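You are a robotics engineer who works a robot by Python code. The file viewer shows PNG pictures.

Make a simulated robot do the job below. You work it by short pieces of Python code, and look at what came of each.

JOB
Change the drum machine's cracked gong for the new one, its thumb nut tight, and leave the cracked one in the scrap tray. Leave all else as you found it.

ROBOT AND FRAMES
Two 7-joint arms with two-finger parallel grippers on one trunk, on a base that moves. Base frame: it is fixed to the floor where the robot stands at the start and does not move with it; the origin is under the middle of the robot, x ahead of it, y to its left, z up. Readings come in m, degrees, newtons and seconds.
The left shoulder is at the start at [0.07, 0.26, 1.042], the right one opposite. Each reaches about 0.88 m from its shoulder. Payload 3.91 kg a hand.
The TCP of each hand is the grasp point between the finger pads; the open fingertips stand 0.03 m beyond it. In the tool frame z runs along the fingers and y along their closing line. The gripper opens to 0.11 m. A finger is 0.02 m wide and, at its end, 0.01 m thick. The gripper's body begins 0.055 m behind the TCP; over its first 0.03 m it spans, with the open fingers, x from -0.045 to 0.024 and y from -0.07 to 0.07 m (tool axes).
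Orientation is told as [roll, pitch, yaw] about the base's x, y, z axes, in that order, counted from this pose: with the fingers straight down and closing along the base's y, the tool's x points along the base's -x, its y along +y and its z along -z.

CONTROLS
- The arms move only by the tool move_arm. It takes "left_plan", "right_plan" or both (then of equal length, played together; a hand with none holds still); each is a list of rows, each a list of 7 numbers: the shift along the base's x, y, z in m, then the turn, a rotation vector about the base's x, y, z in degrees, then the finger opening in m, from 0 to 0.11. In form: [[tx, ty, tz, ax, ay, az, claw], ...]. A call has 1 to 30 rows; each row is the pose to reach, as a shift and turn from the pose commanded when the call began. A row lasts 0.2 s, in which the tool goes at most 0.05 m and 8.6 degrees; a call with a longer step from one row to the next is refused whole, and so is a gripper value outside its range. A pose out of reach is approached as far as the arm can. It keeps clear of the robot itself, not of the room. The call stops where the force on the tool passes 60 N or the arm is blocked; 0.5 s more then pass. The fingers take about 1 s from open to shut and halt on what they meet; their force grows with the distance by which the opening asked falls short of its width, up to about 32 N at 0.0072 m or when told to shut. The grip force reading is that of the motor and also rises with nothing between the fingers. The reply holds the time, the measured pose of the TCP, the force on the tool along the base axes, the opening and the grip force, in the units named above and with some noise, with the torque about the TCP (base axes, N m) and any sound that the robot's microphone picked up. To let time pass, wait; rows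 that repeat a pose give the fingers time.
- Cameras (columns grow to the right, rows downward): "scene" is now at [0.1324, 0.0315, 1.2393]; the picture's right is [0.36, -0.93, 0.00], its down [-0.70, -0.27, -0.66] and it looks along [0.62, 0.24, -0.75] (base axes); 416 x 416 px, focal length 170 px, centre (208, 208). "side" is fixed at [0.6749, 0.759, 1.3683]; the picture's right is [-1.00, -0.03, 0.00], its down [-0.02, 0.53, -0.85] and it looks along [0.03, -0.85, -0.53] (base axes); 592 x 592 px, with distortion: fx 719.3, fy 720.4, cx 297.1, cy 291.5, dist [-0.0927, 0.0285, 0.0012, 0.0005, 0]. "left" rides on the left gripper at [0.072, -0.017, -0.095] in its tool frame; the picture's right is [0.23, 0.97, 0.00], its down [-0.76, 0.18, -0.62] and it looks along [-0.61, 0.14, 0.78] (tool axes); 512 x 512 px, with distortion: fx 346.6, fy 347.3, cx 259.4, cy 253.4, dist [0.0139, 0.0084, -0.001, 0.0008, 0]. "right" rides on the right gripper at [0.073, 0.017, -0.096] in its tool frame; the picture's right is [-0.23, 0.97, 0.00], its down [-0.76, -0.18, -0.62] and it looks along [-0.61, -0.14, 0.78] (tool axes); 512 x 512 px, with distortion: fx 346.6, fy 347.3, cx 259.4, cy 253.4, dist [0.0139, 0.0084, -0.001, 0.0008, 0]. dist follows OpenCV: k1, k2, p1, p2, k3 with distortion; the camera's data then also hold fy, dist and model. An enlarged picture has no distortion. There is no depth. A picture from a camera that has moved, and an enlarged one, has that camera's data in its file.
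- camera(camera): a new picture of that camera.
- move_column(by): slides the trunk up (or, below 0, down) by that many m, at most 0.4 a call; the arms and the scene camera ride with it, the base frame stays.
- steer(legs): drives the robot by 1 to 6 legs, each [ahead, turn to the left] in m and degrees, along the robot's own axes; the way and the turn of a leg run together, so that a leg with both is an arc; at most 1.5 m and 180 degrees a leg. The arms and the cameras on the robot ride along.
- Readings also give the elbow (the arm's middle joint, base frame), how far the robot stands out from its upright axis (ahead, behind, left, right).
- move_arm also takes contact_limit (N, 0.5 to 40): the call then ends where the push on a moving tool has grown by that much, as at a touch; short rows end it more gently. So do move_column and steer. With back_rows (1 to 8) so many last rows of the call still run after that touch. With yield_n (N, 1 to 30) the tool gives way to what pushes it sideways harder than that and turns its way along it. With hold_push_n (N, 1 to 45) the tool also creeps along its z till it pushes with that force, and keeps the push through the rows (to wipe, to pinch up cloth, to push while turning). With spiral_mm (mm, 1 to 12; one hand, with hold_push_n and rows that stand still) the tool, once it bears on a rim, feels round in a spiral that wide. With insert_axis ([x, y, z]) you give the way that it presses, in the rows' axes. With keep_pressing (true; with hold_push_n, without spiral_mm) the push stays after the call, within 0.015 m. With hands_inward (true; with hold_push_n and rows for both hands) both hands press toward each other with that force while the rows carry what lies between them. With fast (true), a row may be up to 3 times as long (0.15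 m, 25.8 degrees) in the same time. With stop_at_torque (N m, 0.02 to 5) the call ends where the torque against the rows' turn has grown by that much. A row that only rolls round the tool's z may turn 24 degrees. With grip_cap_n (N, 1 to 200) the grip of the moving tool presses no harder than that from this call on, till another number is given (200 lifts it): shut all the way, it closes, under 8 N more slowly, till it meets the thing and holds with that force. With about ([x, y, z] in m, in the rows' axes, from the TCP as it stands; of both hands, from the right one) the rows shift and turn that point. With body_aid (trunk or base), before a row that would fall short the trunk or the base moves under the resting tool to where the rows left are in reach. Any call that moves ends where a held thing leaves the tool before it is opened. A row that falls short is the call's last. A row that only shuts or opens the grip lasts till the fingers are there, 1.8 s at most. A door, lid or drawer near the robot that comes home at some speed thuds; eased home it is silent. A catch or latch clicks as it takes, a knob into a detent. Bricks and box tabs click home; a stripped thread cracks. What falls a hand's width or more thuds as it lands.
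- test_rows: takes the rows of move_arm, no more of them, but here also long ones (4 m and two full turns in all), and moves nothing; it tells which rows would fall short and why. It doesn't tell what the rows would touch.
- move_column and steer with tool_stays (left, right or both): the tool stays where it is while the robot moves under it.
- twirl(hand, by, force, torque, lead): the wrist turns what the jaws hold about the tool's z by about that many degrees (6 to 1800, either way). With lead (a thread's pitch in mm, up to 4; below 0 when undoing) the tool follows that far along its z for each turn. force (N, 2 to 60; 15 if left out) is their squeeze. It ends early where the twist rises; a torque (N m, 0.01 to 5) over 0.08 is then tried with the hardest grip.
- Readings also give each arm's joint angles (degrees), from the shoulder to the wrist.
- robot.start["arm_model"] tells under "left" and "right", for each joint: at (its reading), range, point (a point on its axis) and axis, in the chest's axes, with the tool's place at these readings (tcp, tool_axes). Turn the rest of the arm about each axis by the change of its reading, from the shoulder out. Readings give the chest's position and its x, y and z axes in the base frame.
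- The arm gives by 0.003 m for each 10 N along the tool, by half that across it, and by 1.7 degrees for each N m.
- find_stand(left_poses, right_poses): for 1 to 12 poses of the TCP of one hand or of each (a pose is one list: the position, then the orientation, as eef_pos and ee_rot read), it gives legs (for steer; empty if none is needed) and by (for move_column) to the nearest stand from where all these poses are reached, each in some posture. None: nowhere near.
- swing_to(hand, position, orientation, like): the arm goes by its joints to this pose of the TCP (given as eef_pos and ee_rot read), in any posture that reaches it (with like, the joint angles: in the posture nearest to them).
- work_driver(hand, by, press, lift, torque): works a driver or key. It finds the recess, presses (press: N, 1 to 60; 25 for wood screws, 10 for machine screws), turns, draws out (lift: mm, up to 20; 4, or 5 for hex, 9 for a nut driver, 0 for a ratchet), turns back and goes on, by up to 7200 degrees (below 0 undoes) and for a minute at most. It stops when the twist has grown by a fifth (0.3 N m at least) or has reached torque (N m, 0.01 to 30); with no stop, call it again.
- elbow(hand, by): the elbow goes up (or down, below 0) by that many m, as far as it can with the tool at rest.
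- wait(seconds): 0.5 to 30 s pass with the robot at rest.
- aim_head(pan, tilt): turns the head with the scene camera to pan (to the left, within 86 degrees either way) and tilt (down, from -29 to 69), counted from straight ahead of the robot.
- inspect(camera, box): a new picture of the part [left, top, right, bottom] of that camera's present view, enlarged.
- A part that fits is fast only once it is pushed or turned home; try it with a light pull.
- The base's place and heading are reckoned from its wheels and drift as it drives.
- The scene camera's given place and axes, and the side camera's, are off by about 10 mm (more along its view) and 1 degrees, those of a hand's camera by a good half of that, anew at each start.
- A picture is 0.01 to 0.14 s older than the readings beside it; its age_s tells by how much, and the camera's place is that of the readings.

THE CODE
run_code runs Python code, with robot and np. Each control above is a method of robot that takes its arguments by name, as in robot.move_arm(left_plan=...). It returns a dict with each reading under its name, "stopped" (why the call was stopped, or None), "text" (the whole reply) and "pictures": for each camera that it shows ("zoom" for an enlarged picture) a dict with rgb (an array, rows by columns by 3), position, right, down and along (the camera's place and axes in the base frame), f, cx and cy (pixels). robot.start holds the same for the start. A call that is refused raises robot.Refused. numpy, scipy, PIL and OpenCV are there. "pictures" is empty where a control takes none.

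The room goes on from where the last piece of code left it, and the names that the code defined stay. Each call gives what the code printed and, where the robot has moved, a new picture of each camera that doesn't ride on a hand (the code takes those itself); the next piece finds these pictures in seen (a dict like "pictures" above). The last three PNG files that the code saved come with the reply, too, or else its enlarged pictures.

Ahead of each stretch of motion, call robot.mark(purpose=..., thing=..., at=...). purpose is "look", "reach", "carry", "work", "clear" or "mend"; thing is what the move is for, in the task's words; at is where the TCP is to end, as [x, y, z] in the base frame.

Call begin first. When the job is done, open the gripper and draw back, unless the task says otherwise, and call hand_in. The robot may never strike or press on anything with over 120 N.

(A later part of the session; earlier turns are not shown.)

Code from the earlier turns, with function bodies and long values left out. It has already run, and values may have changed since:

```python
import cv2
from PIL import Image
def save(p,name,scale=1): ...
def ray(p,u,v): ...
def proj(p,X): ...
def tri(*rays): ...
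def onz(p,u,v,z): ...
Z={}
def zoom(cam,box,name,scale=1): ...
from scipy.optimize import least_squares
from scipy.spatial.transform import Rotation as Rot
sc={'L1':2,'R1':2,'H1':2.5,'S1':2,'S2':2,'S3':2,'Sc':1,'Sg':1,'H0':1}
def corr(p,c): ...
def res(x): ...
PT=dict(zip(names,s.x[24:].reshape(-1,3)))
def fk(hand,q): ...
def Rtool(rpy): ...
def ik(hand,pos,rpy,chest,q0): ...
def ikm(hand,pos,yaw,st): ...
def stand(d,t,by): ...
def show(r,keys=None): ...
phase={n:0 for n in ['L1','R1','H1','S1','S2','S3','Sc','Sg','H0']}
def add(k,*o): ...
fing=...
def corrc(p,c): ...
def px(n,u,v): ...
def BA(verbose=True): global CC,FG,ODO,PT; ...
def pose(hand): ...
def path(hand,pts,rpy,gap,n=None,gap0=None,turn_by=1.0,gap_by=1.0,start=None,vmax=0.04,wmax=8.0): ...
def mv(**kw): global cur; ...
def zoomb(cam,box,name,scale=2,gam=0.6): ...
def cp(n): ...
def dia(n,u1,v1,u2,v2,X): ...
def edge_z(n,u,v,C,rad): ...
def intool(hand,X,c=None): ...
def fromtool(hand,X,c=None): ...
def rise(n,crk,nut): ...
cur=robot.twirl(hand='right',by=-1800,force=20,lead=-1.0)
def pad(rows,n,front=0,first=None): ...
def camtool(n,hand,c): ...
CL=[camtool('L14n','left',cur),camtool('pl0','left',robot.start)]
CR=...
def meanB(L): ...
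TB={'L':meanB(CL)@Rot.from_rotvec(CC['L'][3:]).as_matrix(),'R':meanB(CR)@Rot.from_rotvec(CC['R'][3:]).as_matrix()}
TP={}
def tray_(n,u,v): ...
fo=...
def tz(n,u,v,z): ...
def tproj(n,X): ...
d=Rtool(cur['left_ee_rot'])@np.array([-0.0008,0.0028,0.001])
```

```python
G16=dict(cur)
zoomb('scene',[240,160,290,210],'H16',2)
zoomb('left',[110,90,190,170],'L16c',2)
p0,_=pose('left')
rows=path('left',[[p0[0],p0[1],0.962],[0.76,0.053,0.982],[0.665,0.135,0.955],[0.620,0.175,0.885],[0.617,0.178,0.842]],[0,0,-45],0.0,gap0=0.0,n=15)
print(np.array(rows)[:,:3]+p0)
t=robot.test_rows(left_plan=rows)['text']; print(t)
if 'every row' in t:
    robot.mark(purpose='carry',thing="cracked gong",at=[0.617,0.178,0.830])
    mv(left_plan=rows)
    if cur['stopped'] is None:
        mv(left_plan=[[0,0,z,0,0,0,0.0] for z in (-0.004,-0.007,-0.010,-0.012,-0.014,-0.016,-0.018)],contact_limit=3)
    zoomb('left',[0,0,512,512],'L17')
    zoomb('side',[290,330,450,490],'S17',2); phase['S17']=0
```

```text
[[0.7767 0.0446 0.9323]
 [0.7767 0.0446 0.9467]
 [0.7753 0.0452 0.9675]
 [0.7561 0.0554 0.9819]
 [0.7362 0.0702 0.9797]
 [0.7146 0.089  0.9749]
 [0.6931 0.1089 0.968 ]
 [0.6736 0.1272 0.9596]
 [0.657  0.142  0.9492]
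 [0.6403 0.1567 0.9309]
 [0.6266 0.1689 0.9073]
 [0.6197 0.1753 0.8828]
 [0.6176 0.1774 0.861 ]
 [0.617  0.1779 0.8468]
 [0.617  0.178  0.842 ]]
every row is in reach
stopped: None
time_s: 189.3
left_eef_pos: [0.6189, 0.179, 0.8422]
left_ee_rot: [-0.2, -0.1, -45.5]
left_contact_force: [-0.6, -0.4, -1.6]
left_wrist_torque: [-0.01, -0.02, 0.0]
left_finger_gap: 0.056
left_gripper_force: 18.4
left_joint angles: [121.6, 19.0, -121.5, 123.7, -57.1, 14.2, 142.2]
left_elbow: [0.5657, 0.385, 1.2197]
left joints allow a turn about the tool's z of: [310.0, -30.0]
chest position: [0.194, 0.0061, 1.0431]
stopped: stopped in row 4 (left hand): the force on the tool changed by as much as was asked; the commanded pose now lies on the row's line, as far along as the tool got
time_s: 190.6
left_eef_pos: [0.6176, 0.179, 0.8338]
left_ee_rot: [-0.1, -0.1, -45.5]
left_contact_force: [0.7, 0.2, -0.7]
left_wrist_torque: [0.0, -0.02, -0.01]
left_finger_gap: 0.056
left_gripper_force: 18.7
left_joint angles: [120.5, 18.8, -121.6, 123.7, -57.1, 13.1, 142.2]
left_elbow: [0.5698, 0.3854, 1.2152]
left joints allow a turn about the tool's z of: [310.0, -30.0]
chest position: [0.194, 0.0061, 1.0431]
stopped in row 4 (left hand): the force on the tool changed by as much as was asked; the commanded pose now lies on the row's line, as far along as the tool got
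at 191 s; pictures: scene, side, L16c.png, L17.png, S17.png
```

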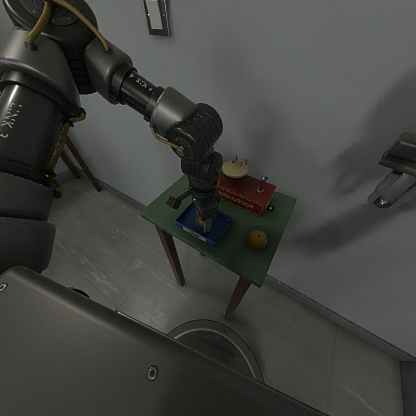

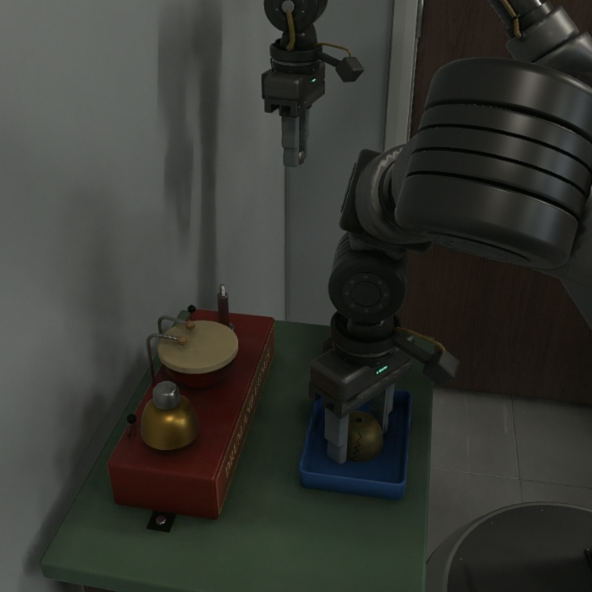

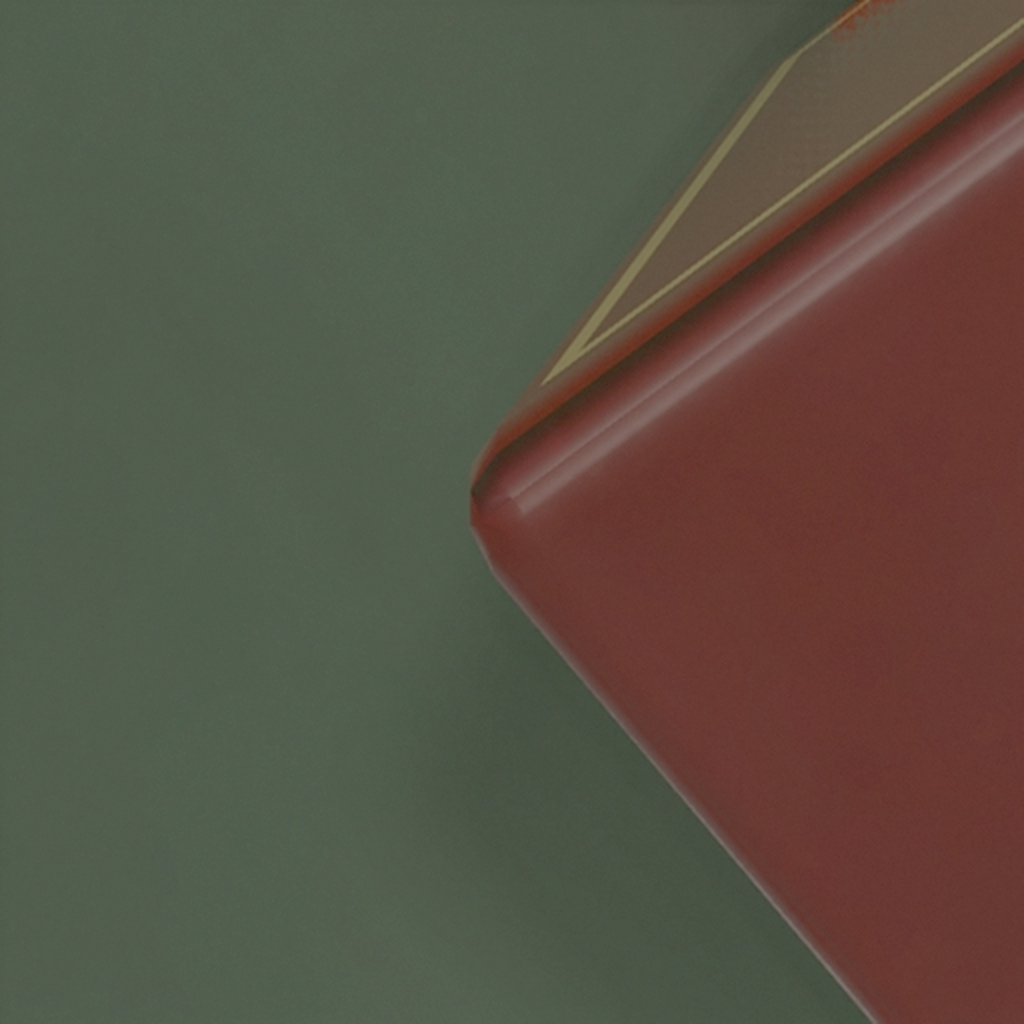

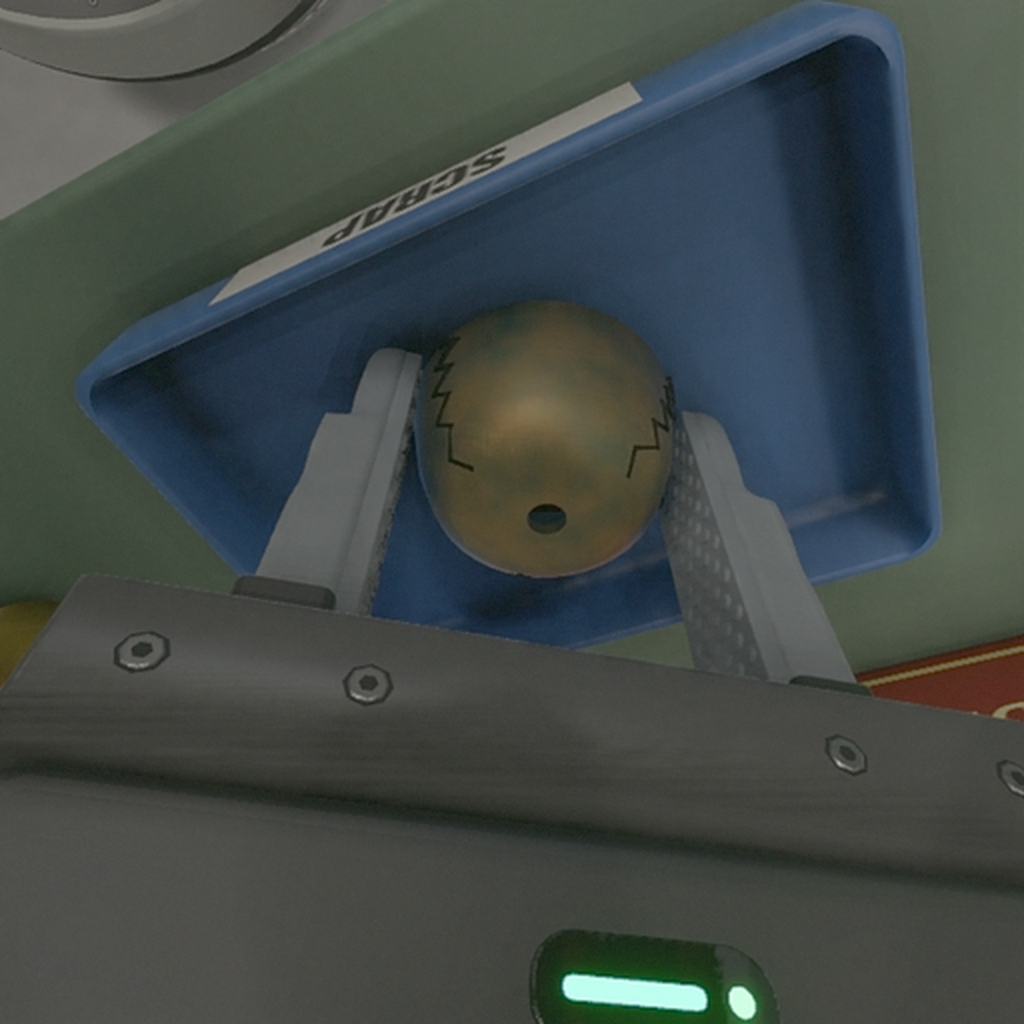

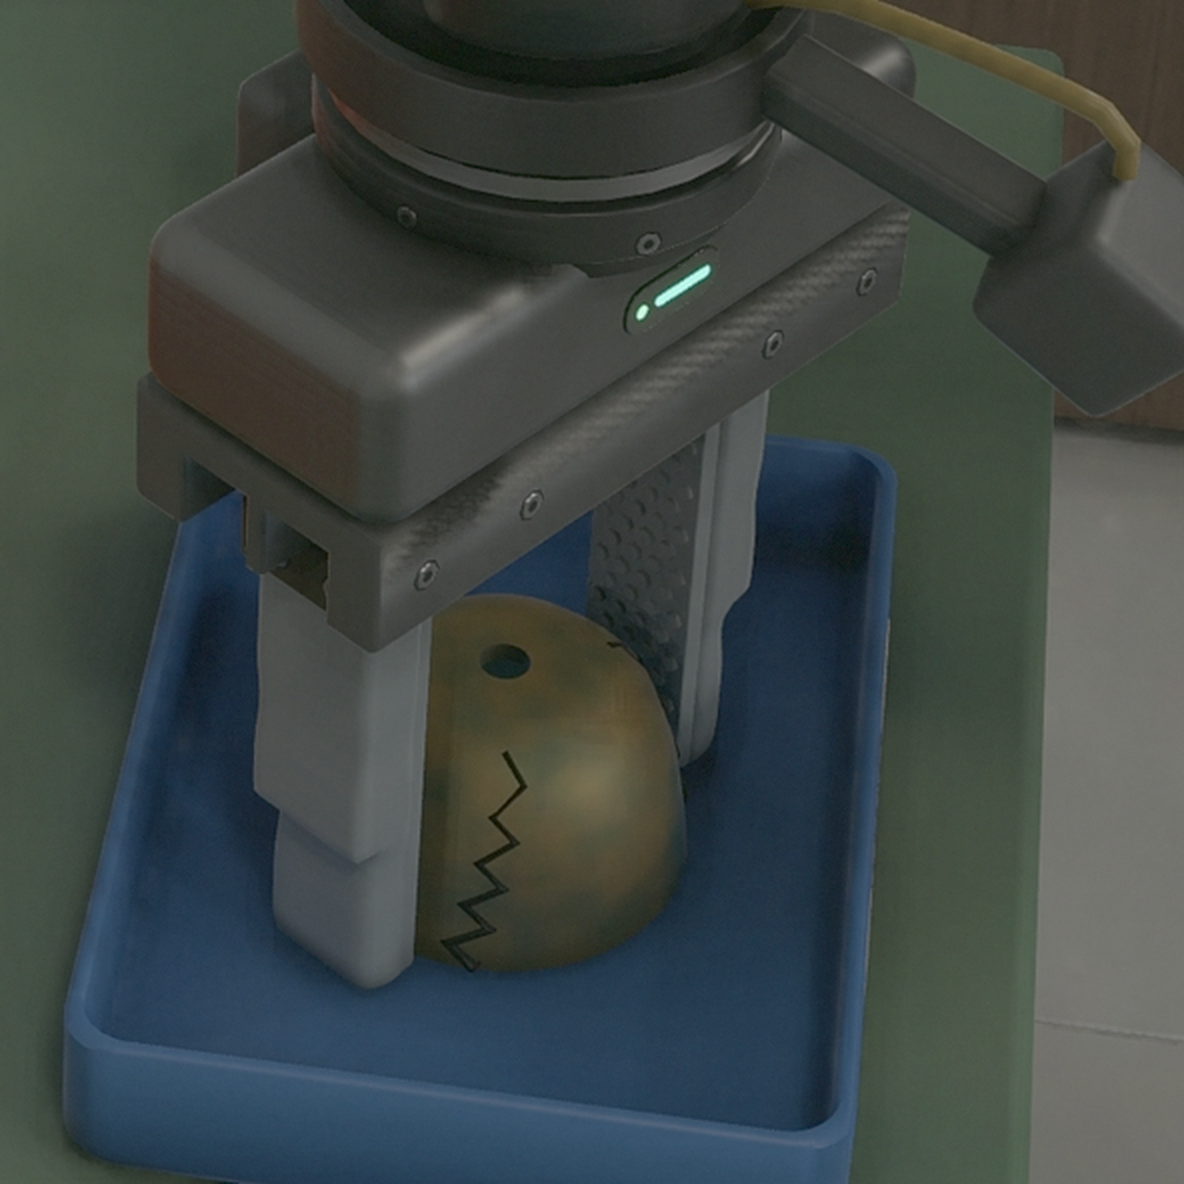

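```python
p0,_=pose('left')
NG=PT['hole'].copy()
robot.mark(purpose='clear',thing="cracked gong",at=[float(p0[0]),float(p0[1]),0.88])
rows=path('left',[[p0[0],p0[1],0.876],[0.618,0.145,0.902],[0.619,0.04,0.902],[NG[0],NG[1],0.875]],[0,0,-55],0.072,gap0=0.068,n=12)
print(np.array(rows)[:,:3]+p0)
t=robot.test_rows(left_plan=[[0,0,0,0,0,0,0.068]]+rows)['text']; print(t)
if 'every row' in t:
    mv(left_plan=[[0,0,0,0,0,0,0.068]])
    robot.mark(purpose='reach',thing="new gong",at=[float(NG[0]),float(NG[1]),0.829])
    mv(left_plan=rows)
    zoomb('left',[170,100,370,300],'L18n')
    zoomb('scene',[240,160,290,210],'H18',2)
    zoomb('side',[170,250,280,360],'S18',2); phase['S18']=0
```

```text
[[0.6176 0.179  0.8397]
 [0.6176 0.179  0.8563]
 [0.6176 0.1789 0.8772]
 [0.6178 0.1622 0.896 ]
 [0.6181 0.1385 0.902 ]
 [0.6184 0.1145 0.902 ]
 [0.6187 0.0888 0.902 ]
 [0.6189 0.0634 0.902 ]
 [0.619  0.0405 0.902 ]
 [0.619  0.0214 0.8919]
 [0.619  0.01   0.8792]
 [0.619  0.0064 0.875 ]]
every row is in reach
stopped: None
time_s: 191.1
left_eef_pos: [0.6178, 0.1788, 0.8337]
left_ee_rot: [-0.1, -0.1, -45.5]
left_contact_force: [-0.1, -0.2, -1.0]
left_mean force: [-0.58, -0.29, -0.68]
left_wrist_torque: [0.01, -0.01, -0.01]
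left_finger_gap: 0.0683
left_gripper_force: 0.0
left_joint angles: [120.4, 18.8, -121.7, 123.6, -57.1, 13.1, 142.2]
left_elbow: [0.5691, 0.3825, 1.2151]
left joints allow a turn about the tool's z of: [310.0, -30.0]
chest position: [0.1939, 0.006, 1.0432]
stopped: None
time_s: 194.2
left_eef_pos: [0.6193, 0.0045, 0.8748]
left_ee_rot: [-0.2, -0.3, -54.5]
left_contact_force: [0.1, -0.6, 0.5]
left_wrist_torque: [-0.02, -0.03, 0.01]
left_finger_gap: 0.0725
left_gripper_force: 0.0
left_joint angles: [122.7, -4.3, -111.7, 106.2, -57.3, 24.8, 144.1]
left_elbow: [0.5774, 0.2259, 1.2355]
left joints allow a turn about the tool's z of: [230.0, -30.0]
chest position: [0.1922, 0.0048, 1.0419]
at 194 s; pictures: scene, side, L18n.png, H18.png, S18.png
```

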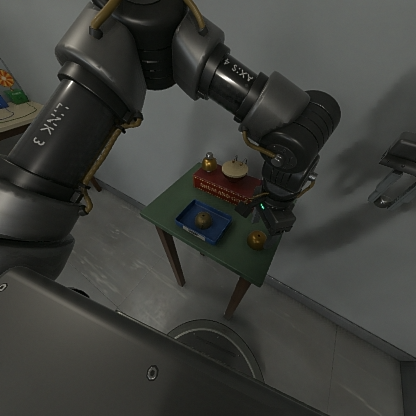

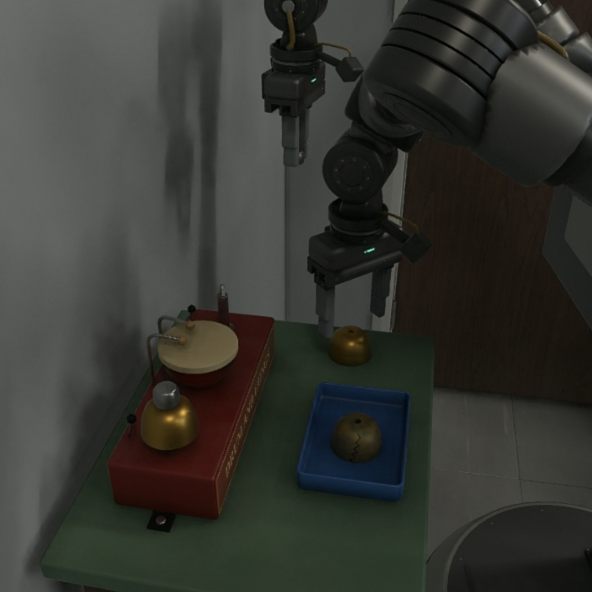

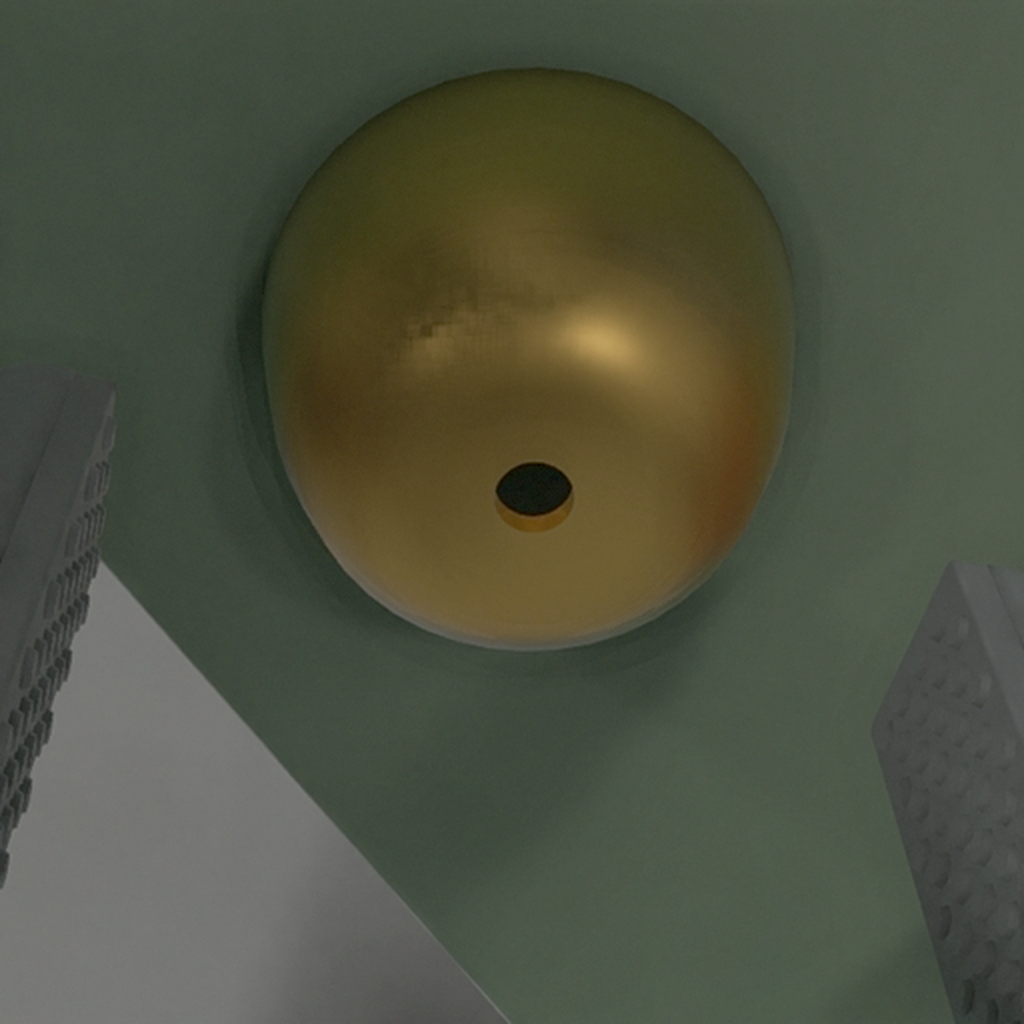

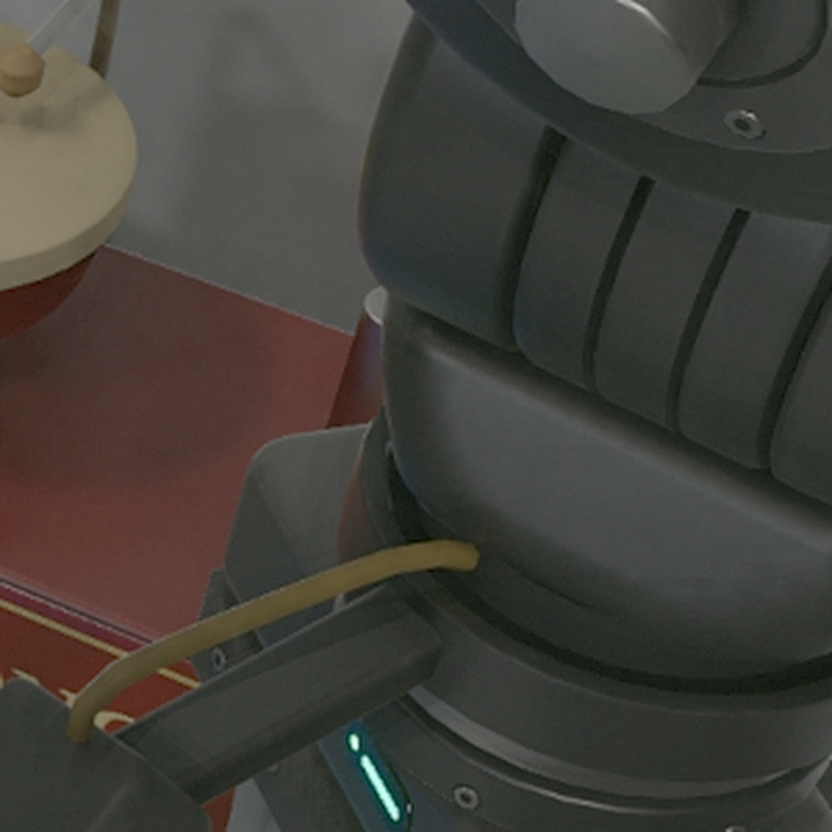

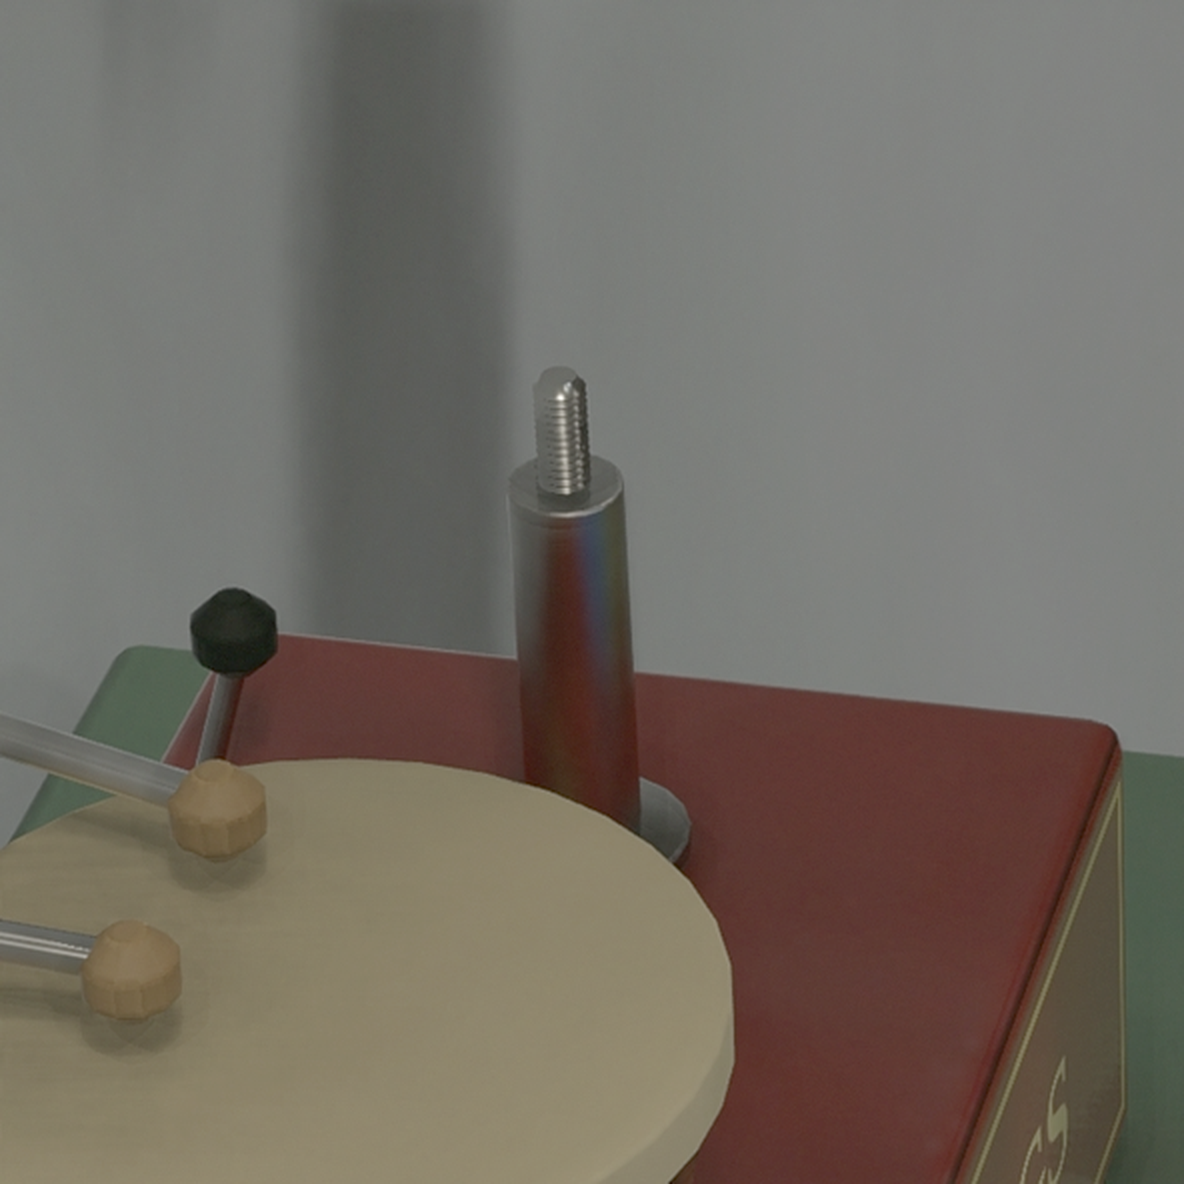

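```python
def sil(n,box=None):
    return Z[n]['rgb']
def ang(n,a,b): return np.arccos(tray_(n,*a)@tray_(n,*b))
# reference: cracked gong in hand
for z in (-0.004,-0.003,-0.002): print('old hole',tz('L16n',527.5,613,z), np.linalg.norm(tz('L16n',477,613,z)-tz('L16n',578,613,z)))
for z in (0.041,0.043,0.045): print('new hole',tz('L18n',534.5,497,z), np.linalg.norm(tz('L18n',495,497,z)-tz('L18n',574,497,z)))
def rimfit(n,pts,r=None,z=None):
    def f(x):
        zz=x[2] if z is None else z; rr=r if z is None else x[2]
        return [np.linalg.norm(tz(n,u,v,zz)[:2]-x[:2])-rr for u,v in pts]
    s=least_squares(f,[0,0,0.05 if z is None else 0.028]); return s.x,np.abs(s.fun).max()
old=[(530,58),(400,86),(320,136),(650,82),(740,136),(800,200),(236,205)]
new=[(535,68),(420,92),(340,150),(285,222),(640,88),(720,142),(776,222)]
print(rimfit('L16n',old,z=0.0325)); r_=rimfit('L16n',old,z=0.0325)[0][2]
print(rimfit('L18n',new,r=r_))
```

```text
old hole [-0.0006 -0.     -0.004 ] 0.007418116398899566
old hole [-0.0014  0.0002 -0.003 ] 0.007491492388631142
old hole [-0.0022  0.0005 -0.002 ] 0.007564868378362711
new hole [0.0013 0.0014 0.041 ] 0.007333245422785883
new hole [0.0002 0.0017 0.043 ] 0.007433633918498521
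new hole [-0.0009  0.0021  0.045 ] 0.007534022414211161
(array([-0.0023,  0.0006,  0.0289]), np.float64(0.0006685334859910172))
(array([0.0004, 0.002 , 0.0772]), np.float64(0.000228852741934963))
at 194 s; pictures: none, as the robot has not moved
```

```python
d=Rtool(cur['left_ee_rot'])@np.array([0.0004,0.0016,0.0445]); p0,_=pose('left')
rows=path('left',[p0+d],[0,0,-54.8],0.068,n=5)
mv(left_plan=rows)
zoomb('left',[170,140,370,340],'L19n')
```

```text
stopped: None
time_s: 196.1
left_eef_pos: [0.6215, 0.0069, 0.8305]
left_ee_rot: [-0.1, 0.3, -55.1]
left_contact_force: [-0.4, 0.1, 0.4]
left_wrist_torque: [0.01, -0.04, -0.05]
left_finger_gap: 0.0677
left_gripper_force: 0.0
left_joint angles: [118.0, -6.1, -115.3, 105.7, -55.7, 19.7, 143.5]
left_elbow: [0.5869, 0.2166, 1.2073]
left joints allow a turn about the tool's z of: [210.0, -30.0]
chest position: [0.1944, 0.0065, 1.0443]
at 196 s; pictures: scene, side, L19n.png
```

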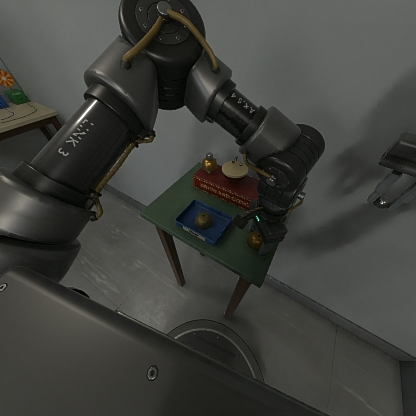

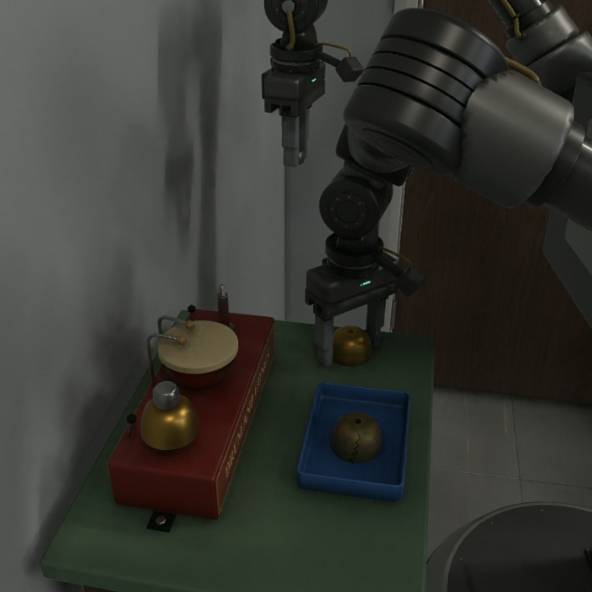

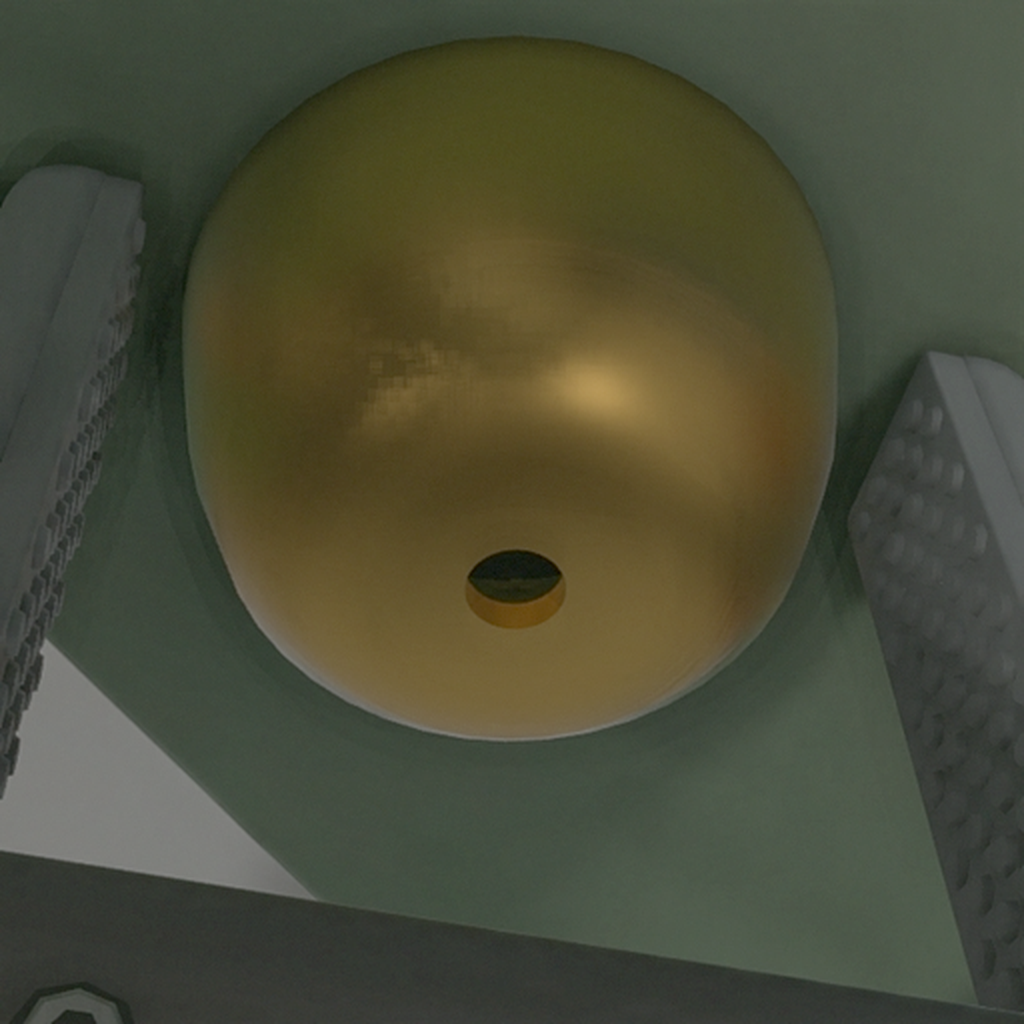

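```python
t=tz('L19n',516,589,-0.003); print(t)
d=Rtool(cur['left_ee_rot'])@np.array([t[0],t[1],0.0])
mv(left_plan=[[*d,0,0,0,0.064],[*d,0,0,0,0.0]],grip_cap_n=20)
zoomb('left',[170,140,370,340],'L20n')
```

```text
[ 0.0006 -0.0012 -0.003 ]
stopped: None
time_s: 197.4
left_eef_pos: [0.6203, 0.006, 0.832]
left_ee_rot: [-0.1, 0.3, -55.1]
left_contact_force: [0.4, 0.3, -0.2]
left_wrist_torque: [-0.01, 0.02, 0.0]
left_finger_gap: 0.0553
left_gripper_force: 18.5
left_joint angles: [118.1, -6.1, -115.1, 106.0, -55.8, 19.7, 143.7]
left_elbow: [0.5899, 0.2192, 1.2072]
left joints allow a turn about the tool's z of: [210.0, -30.0]
chest position: [0.1944, 0.0063, 1.0443]
at 197 s; pictures: scene, side, L20n.png
```

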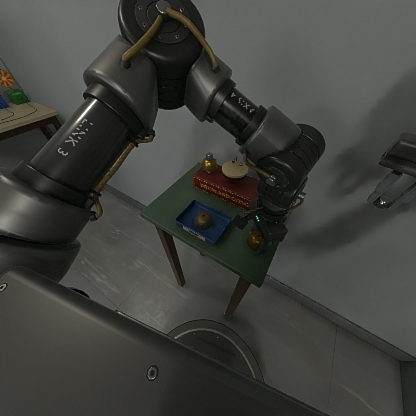

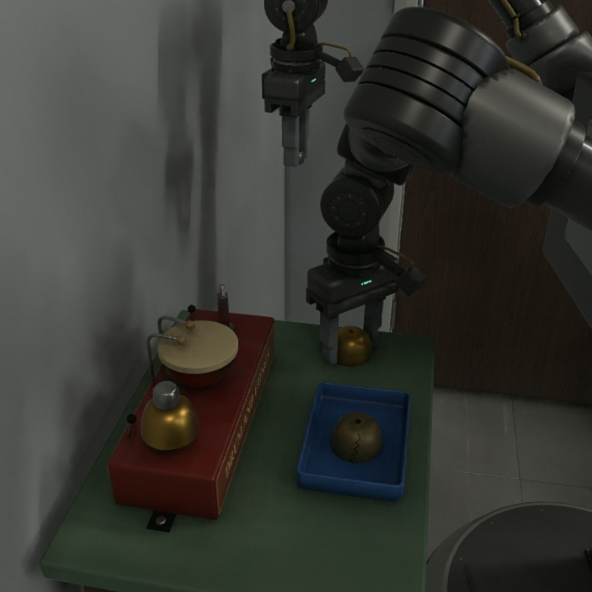

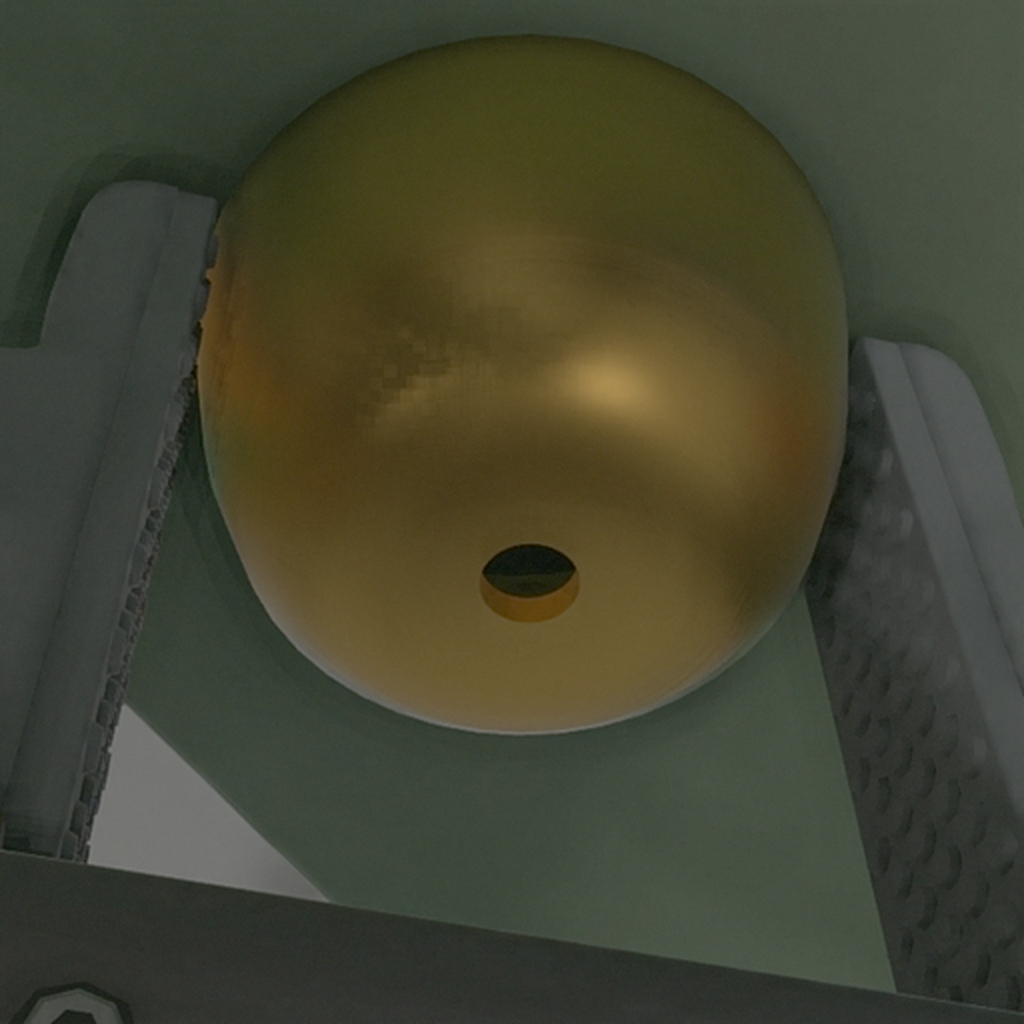

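```python
hn=tz('L20n',530,583,-0.0017); ho=tz('L16n',527.5,613,-0.003); print(hn,ho)
st=tz('L15n',517,712,-0.003-0.012); print('stud in tool (old grip)',st)
Pold=np.array([0.7775,0.0443,0.9085])
Rg=Rtool([0.3,0.2,-54.8])
tgt=Pold+Rg@np.array([ho[0]+0.0003-hn[0],-0.0006-hn[1],0]); tgt[2]=0.929; print(tgt)
p0,_=pose('left'); p0=np.array([0.6205,0.0062,0.8312])
rows=path('left',[[p0[0]+0.002,p0[1],0.865],[0.665,0.017,0.945],[0.745,0.037,0.982],[tgt[0]-0.002,tgt[1],0.966],[tgt[0],tgt[1],0.945],tgt],[0.1,0.2,-54.8],0.0,gap0=0.0,n=16,start=(p0,np.array([-0.1,0.3,-55.1])))
print(np.array(rows)[:,:3]+p0)
t=robot.test_rows(left_plan=rows)['text']; print(t)
if 'every row' in t:
    robot.mark(purpose='carry',thing="new gong",at=[float(tgt[0]),float(tgt[1]),0.9095])
    mv(left_plan=rows)
    zoomb('scene',[240,160,290,210],'H21',2)
    zoomb('left',[110,90,190,170],'L21c',2)
    zoomb('left',[0,0,512,512],'L21')
    zoomb('left',[170,140,370,340],'L21n')
    zoomb('side',[170,250,280,360],'S21',2); phase['S21']=0
    a=np.hstack([Z['H16']['rgb'],Z['H21']['rgb']]); Image.fromarray((255*(a/255.)**0.6).astype(np.uint8)).resize((1664,832),Image.LANCZOS).save('cmp.png')
```

```text
[ 0.0004 -0.     -0.0017] [-0.0014  0.0002 -0.003 ]
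stud in tool (old grip) [-0.0006 -0.001  -0.015 ]
[0.7779 0.0427 0.929 ]
[[0.6205 0.0062 0.8348]
 [0.6209 0.0062 0.8456]
 [0.6223 0.0062 0.8629]
 [0.6268 0.007  0.8845]
 [0.6363 0.0094 0.9065]
 [0.6489 0.0128 0.9267]
 [0.6628 0.0164 0.9429]
 [0.6784 0.0205 0.9557]
 [0.6983 0.0257 0.9679]
 [0.72   0.0312 0.9774]
 [0.7413 0.0362 0.9819]
 [0.7644 0.0408 0.9764]
 [0.7767 0.0427 0.9616]
 [0.7779 0.0427 0.9431]
 [0.7779 0.0427 0.9325]
 [0.7779 0.0427 0.929 ]]
every row is in reach
stopped: None
time_s: 201.3
left_eef_pos: [0.7766, 0.0417, 0.9283]
left_ee_rot: [0.2, 0.1, -55.1]
left_contact_force: [0.1, 0.8, -1.4]
left_wrist_torque: [-0.02, 0.01, 0.01]
left_finger_gap: 0.0553
left_gripper_force: 18.3
left_joint angles: [124.2, -9.9, -129.8, 69.3, -57.7, 46.8, 112.7]
left_elbow: [0.5658, 0.2006, 1.2346]
left joints allow a turn about the tool's z of: [300.0, -70.0]
chest position: [0.1945, 0.0063, 1.0438]
at 201 s; pictures: scene, side, L21n.png, S21.png, cmp.png
```

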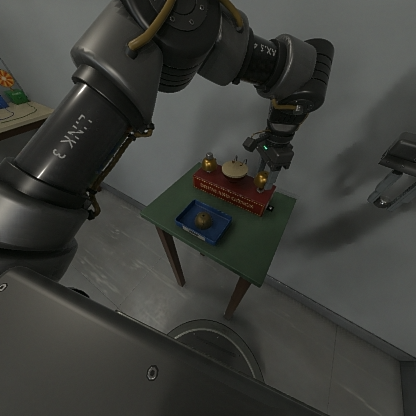

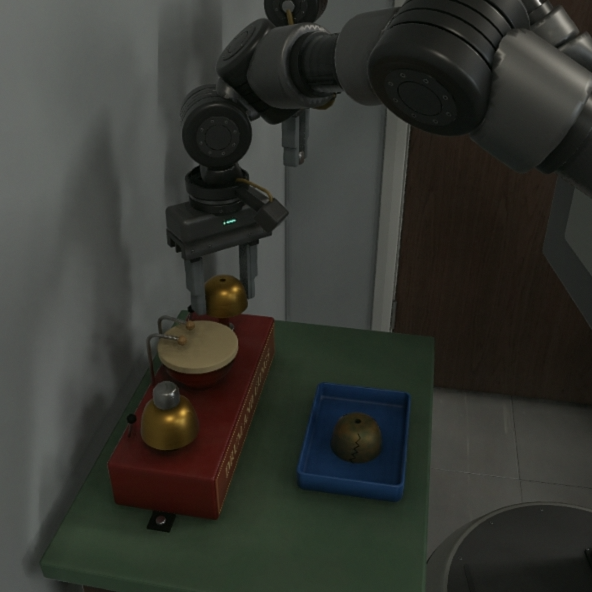

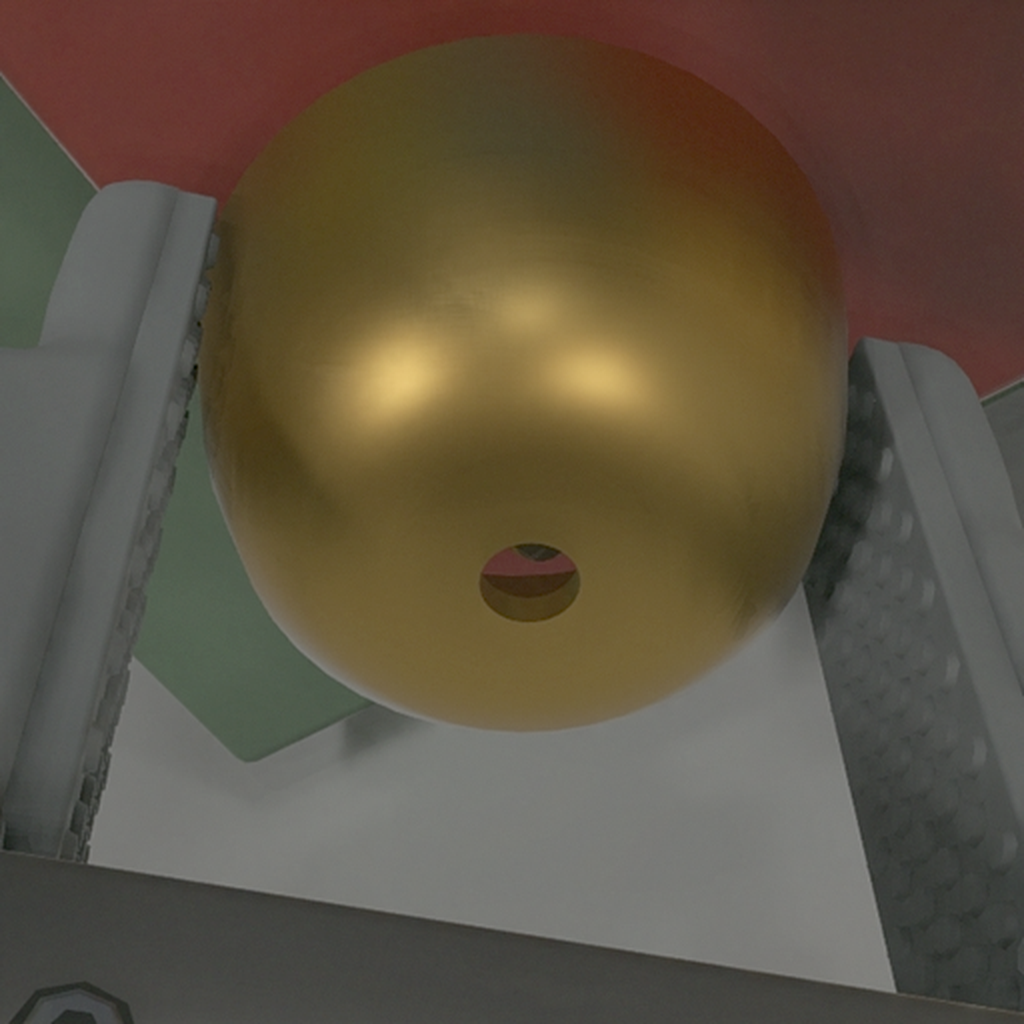

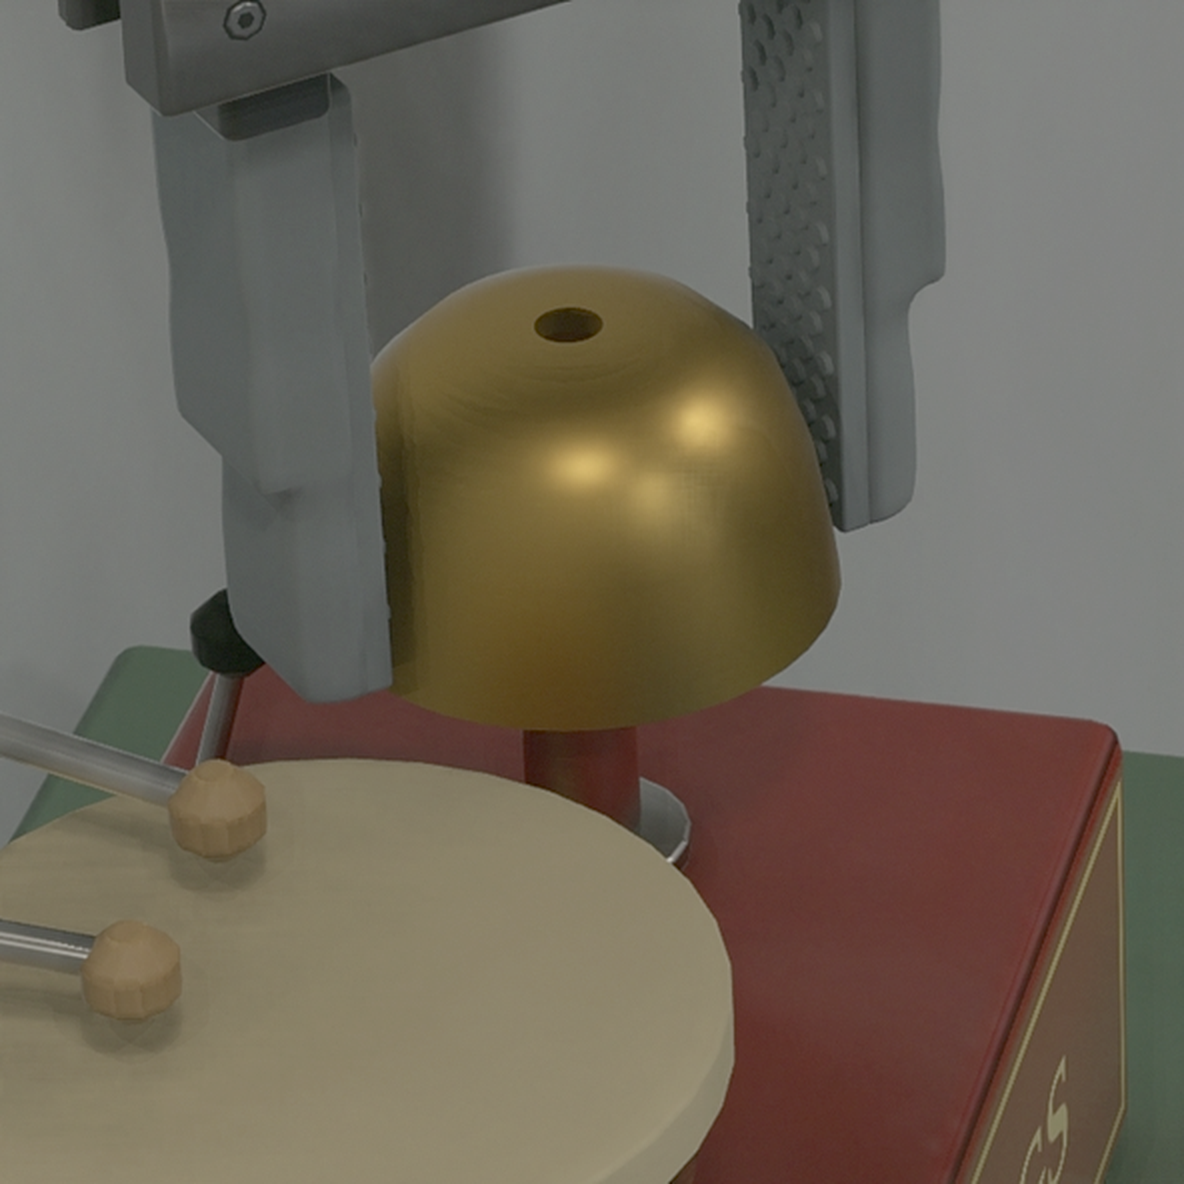

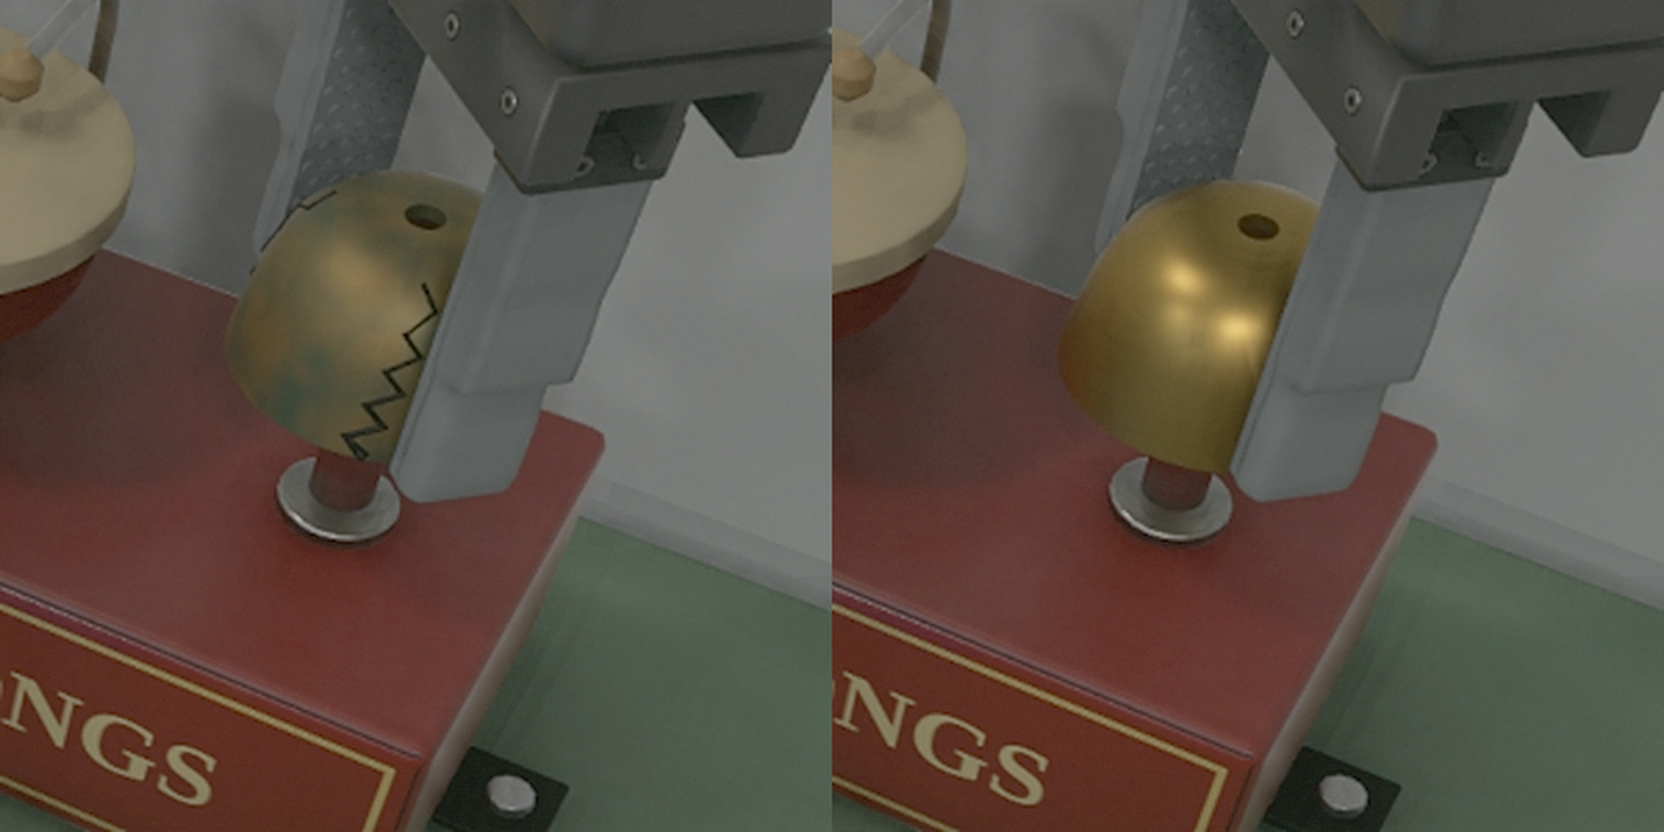

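```python
def wray(n,u,v):
    o,d=ray(cp(n),*px(n,u,v))
    if phase.get(n,1)==0:
        Ro=Rot.from_euler('z',ODO[2]).as_matrix(); o=Ro@o+[ODO[0],ODO[1],0]; d=Ro@d
    return o,d
def shift(na,nb,box):
    # image shift of a static patch from picture na to nb (in doubled pixels)
    A=cv2.resize(cv2.cvtColor(Z[na]['rgb'],cv2.COLOR_RGB2GRAY),None,fx=2,fy=2,interpolation=cv2.INTER_CUBIC).astype(np.float32)
    B=cv2.resize(cv2.cvtColor(Z[nb]['rgb'],cv2.COLOR_RGB2GRAY),None,fx=2,fy=2,interpolation=cv2.INTER_CUBIC).astype(np.float32)
    l,t,r,b=box; m=cv2.matchTemplate(B,A[t:b,l:r],cv2.TM_CCOEFF_NORMED); _,mx,_,loc=cv2.minMaxLoc(m); return loc[0]-l,loc[1]-t,round(mx,3)
for n in('H16','H21'): print(n,shift('H12',n,(300,700,580,820)),shift('H12',n,(10,30,150,280)))
stud,e=tri(wray('S18',557,374),wray('H12',418,253)); print('stud tip',stud,e)
base,e=tri(wray('S13',563,465),wray('H12',399,298)); print('old hole seated',base,e)
def hole(ns,us,nh,uh):
    s=shift('H12',nh,(300,700,580,820)); return tri(wray(ns,*us),wray('H12',uh[0]-s[0],uh[1]-s[1]))
print('old lifted',hole('S16',(554,318),'H16',(425,217)))
print('new',hole('S21',(568,325),'H21',(426,226)))
```

```text
H16 (-1, -2, 0.984) (-1, -2, 0.928)
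H21 (0, -2, 0.987) (-1, -3, 0.928)
stud tip [0.7772 0.043  0.9208] [0.00010653482085160792, 0.00010653482085193991]
old hole seated [0.7771 0.0439 0.9099] [0.00018322264258159812, 0.00018322264258164154]
old lifted (array([0.7771, 0.0435, 0.9284]), [6.435758545719881e-05, 6.435758545722179e-05])
new (array([0.7758, 0.043 , 0.9274]), [4.6449528806142804e-05, 4.644952880597789e-05])
at 201 s; pictures: none, as the robot has not moved
```

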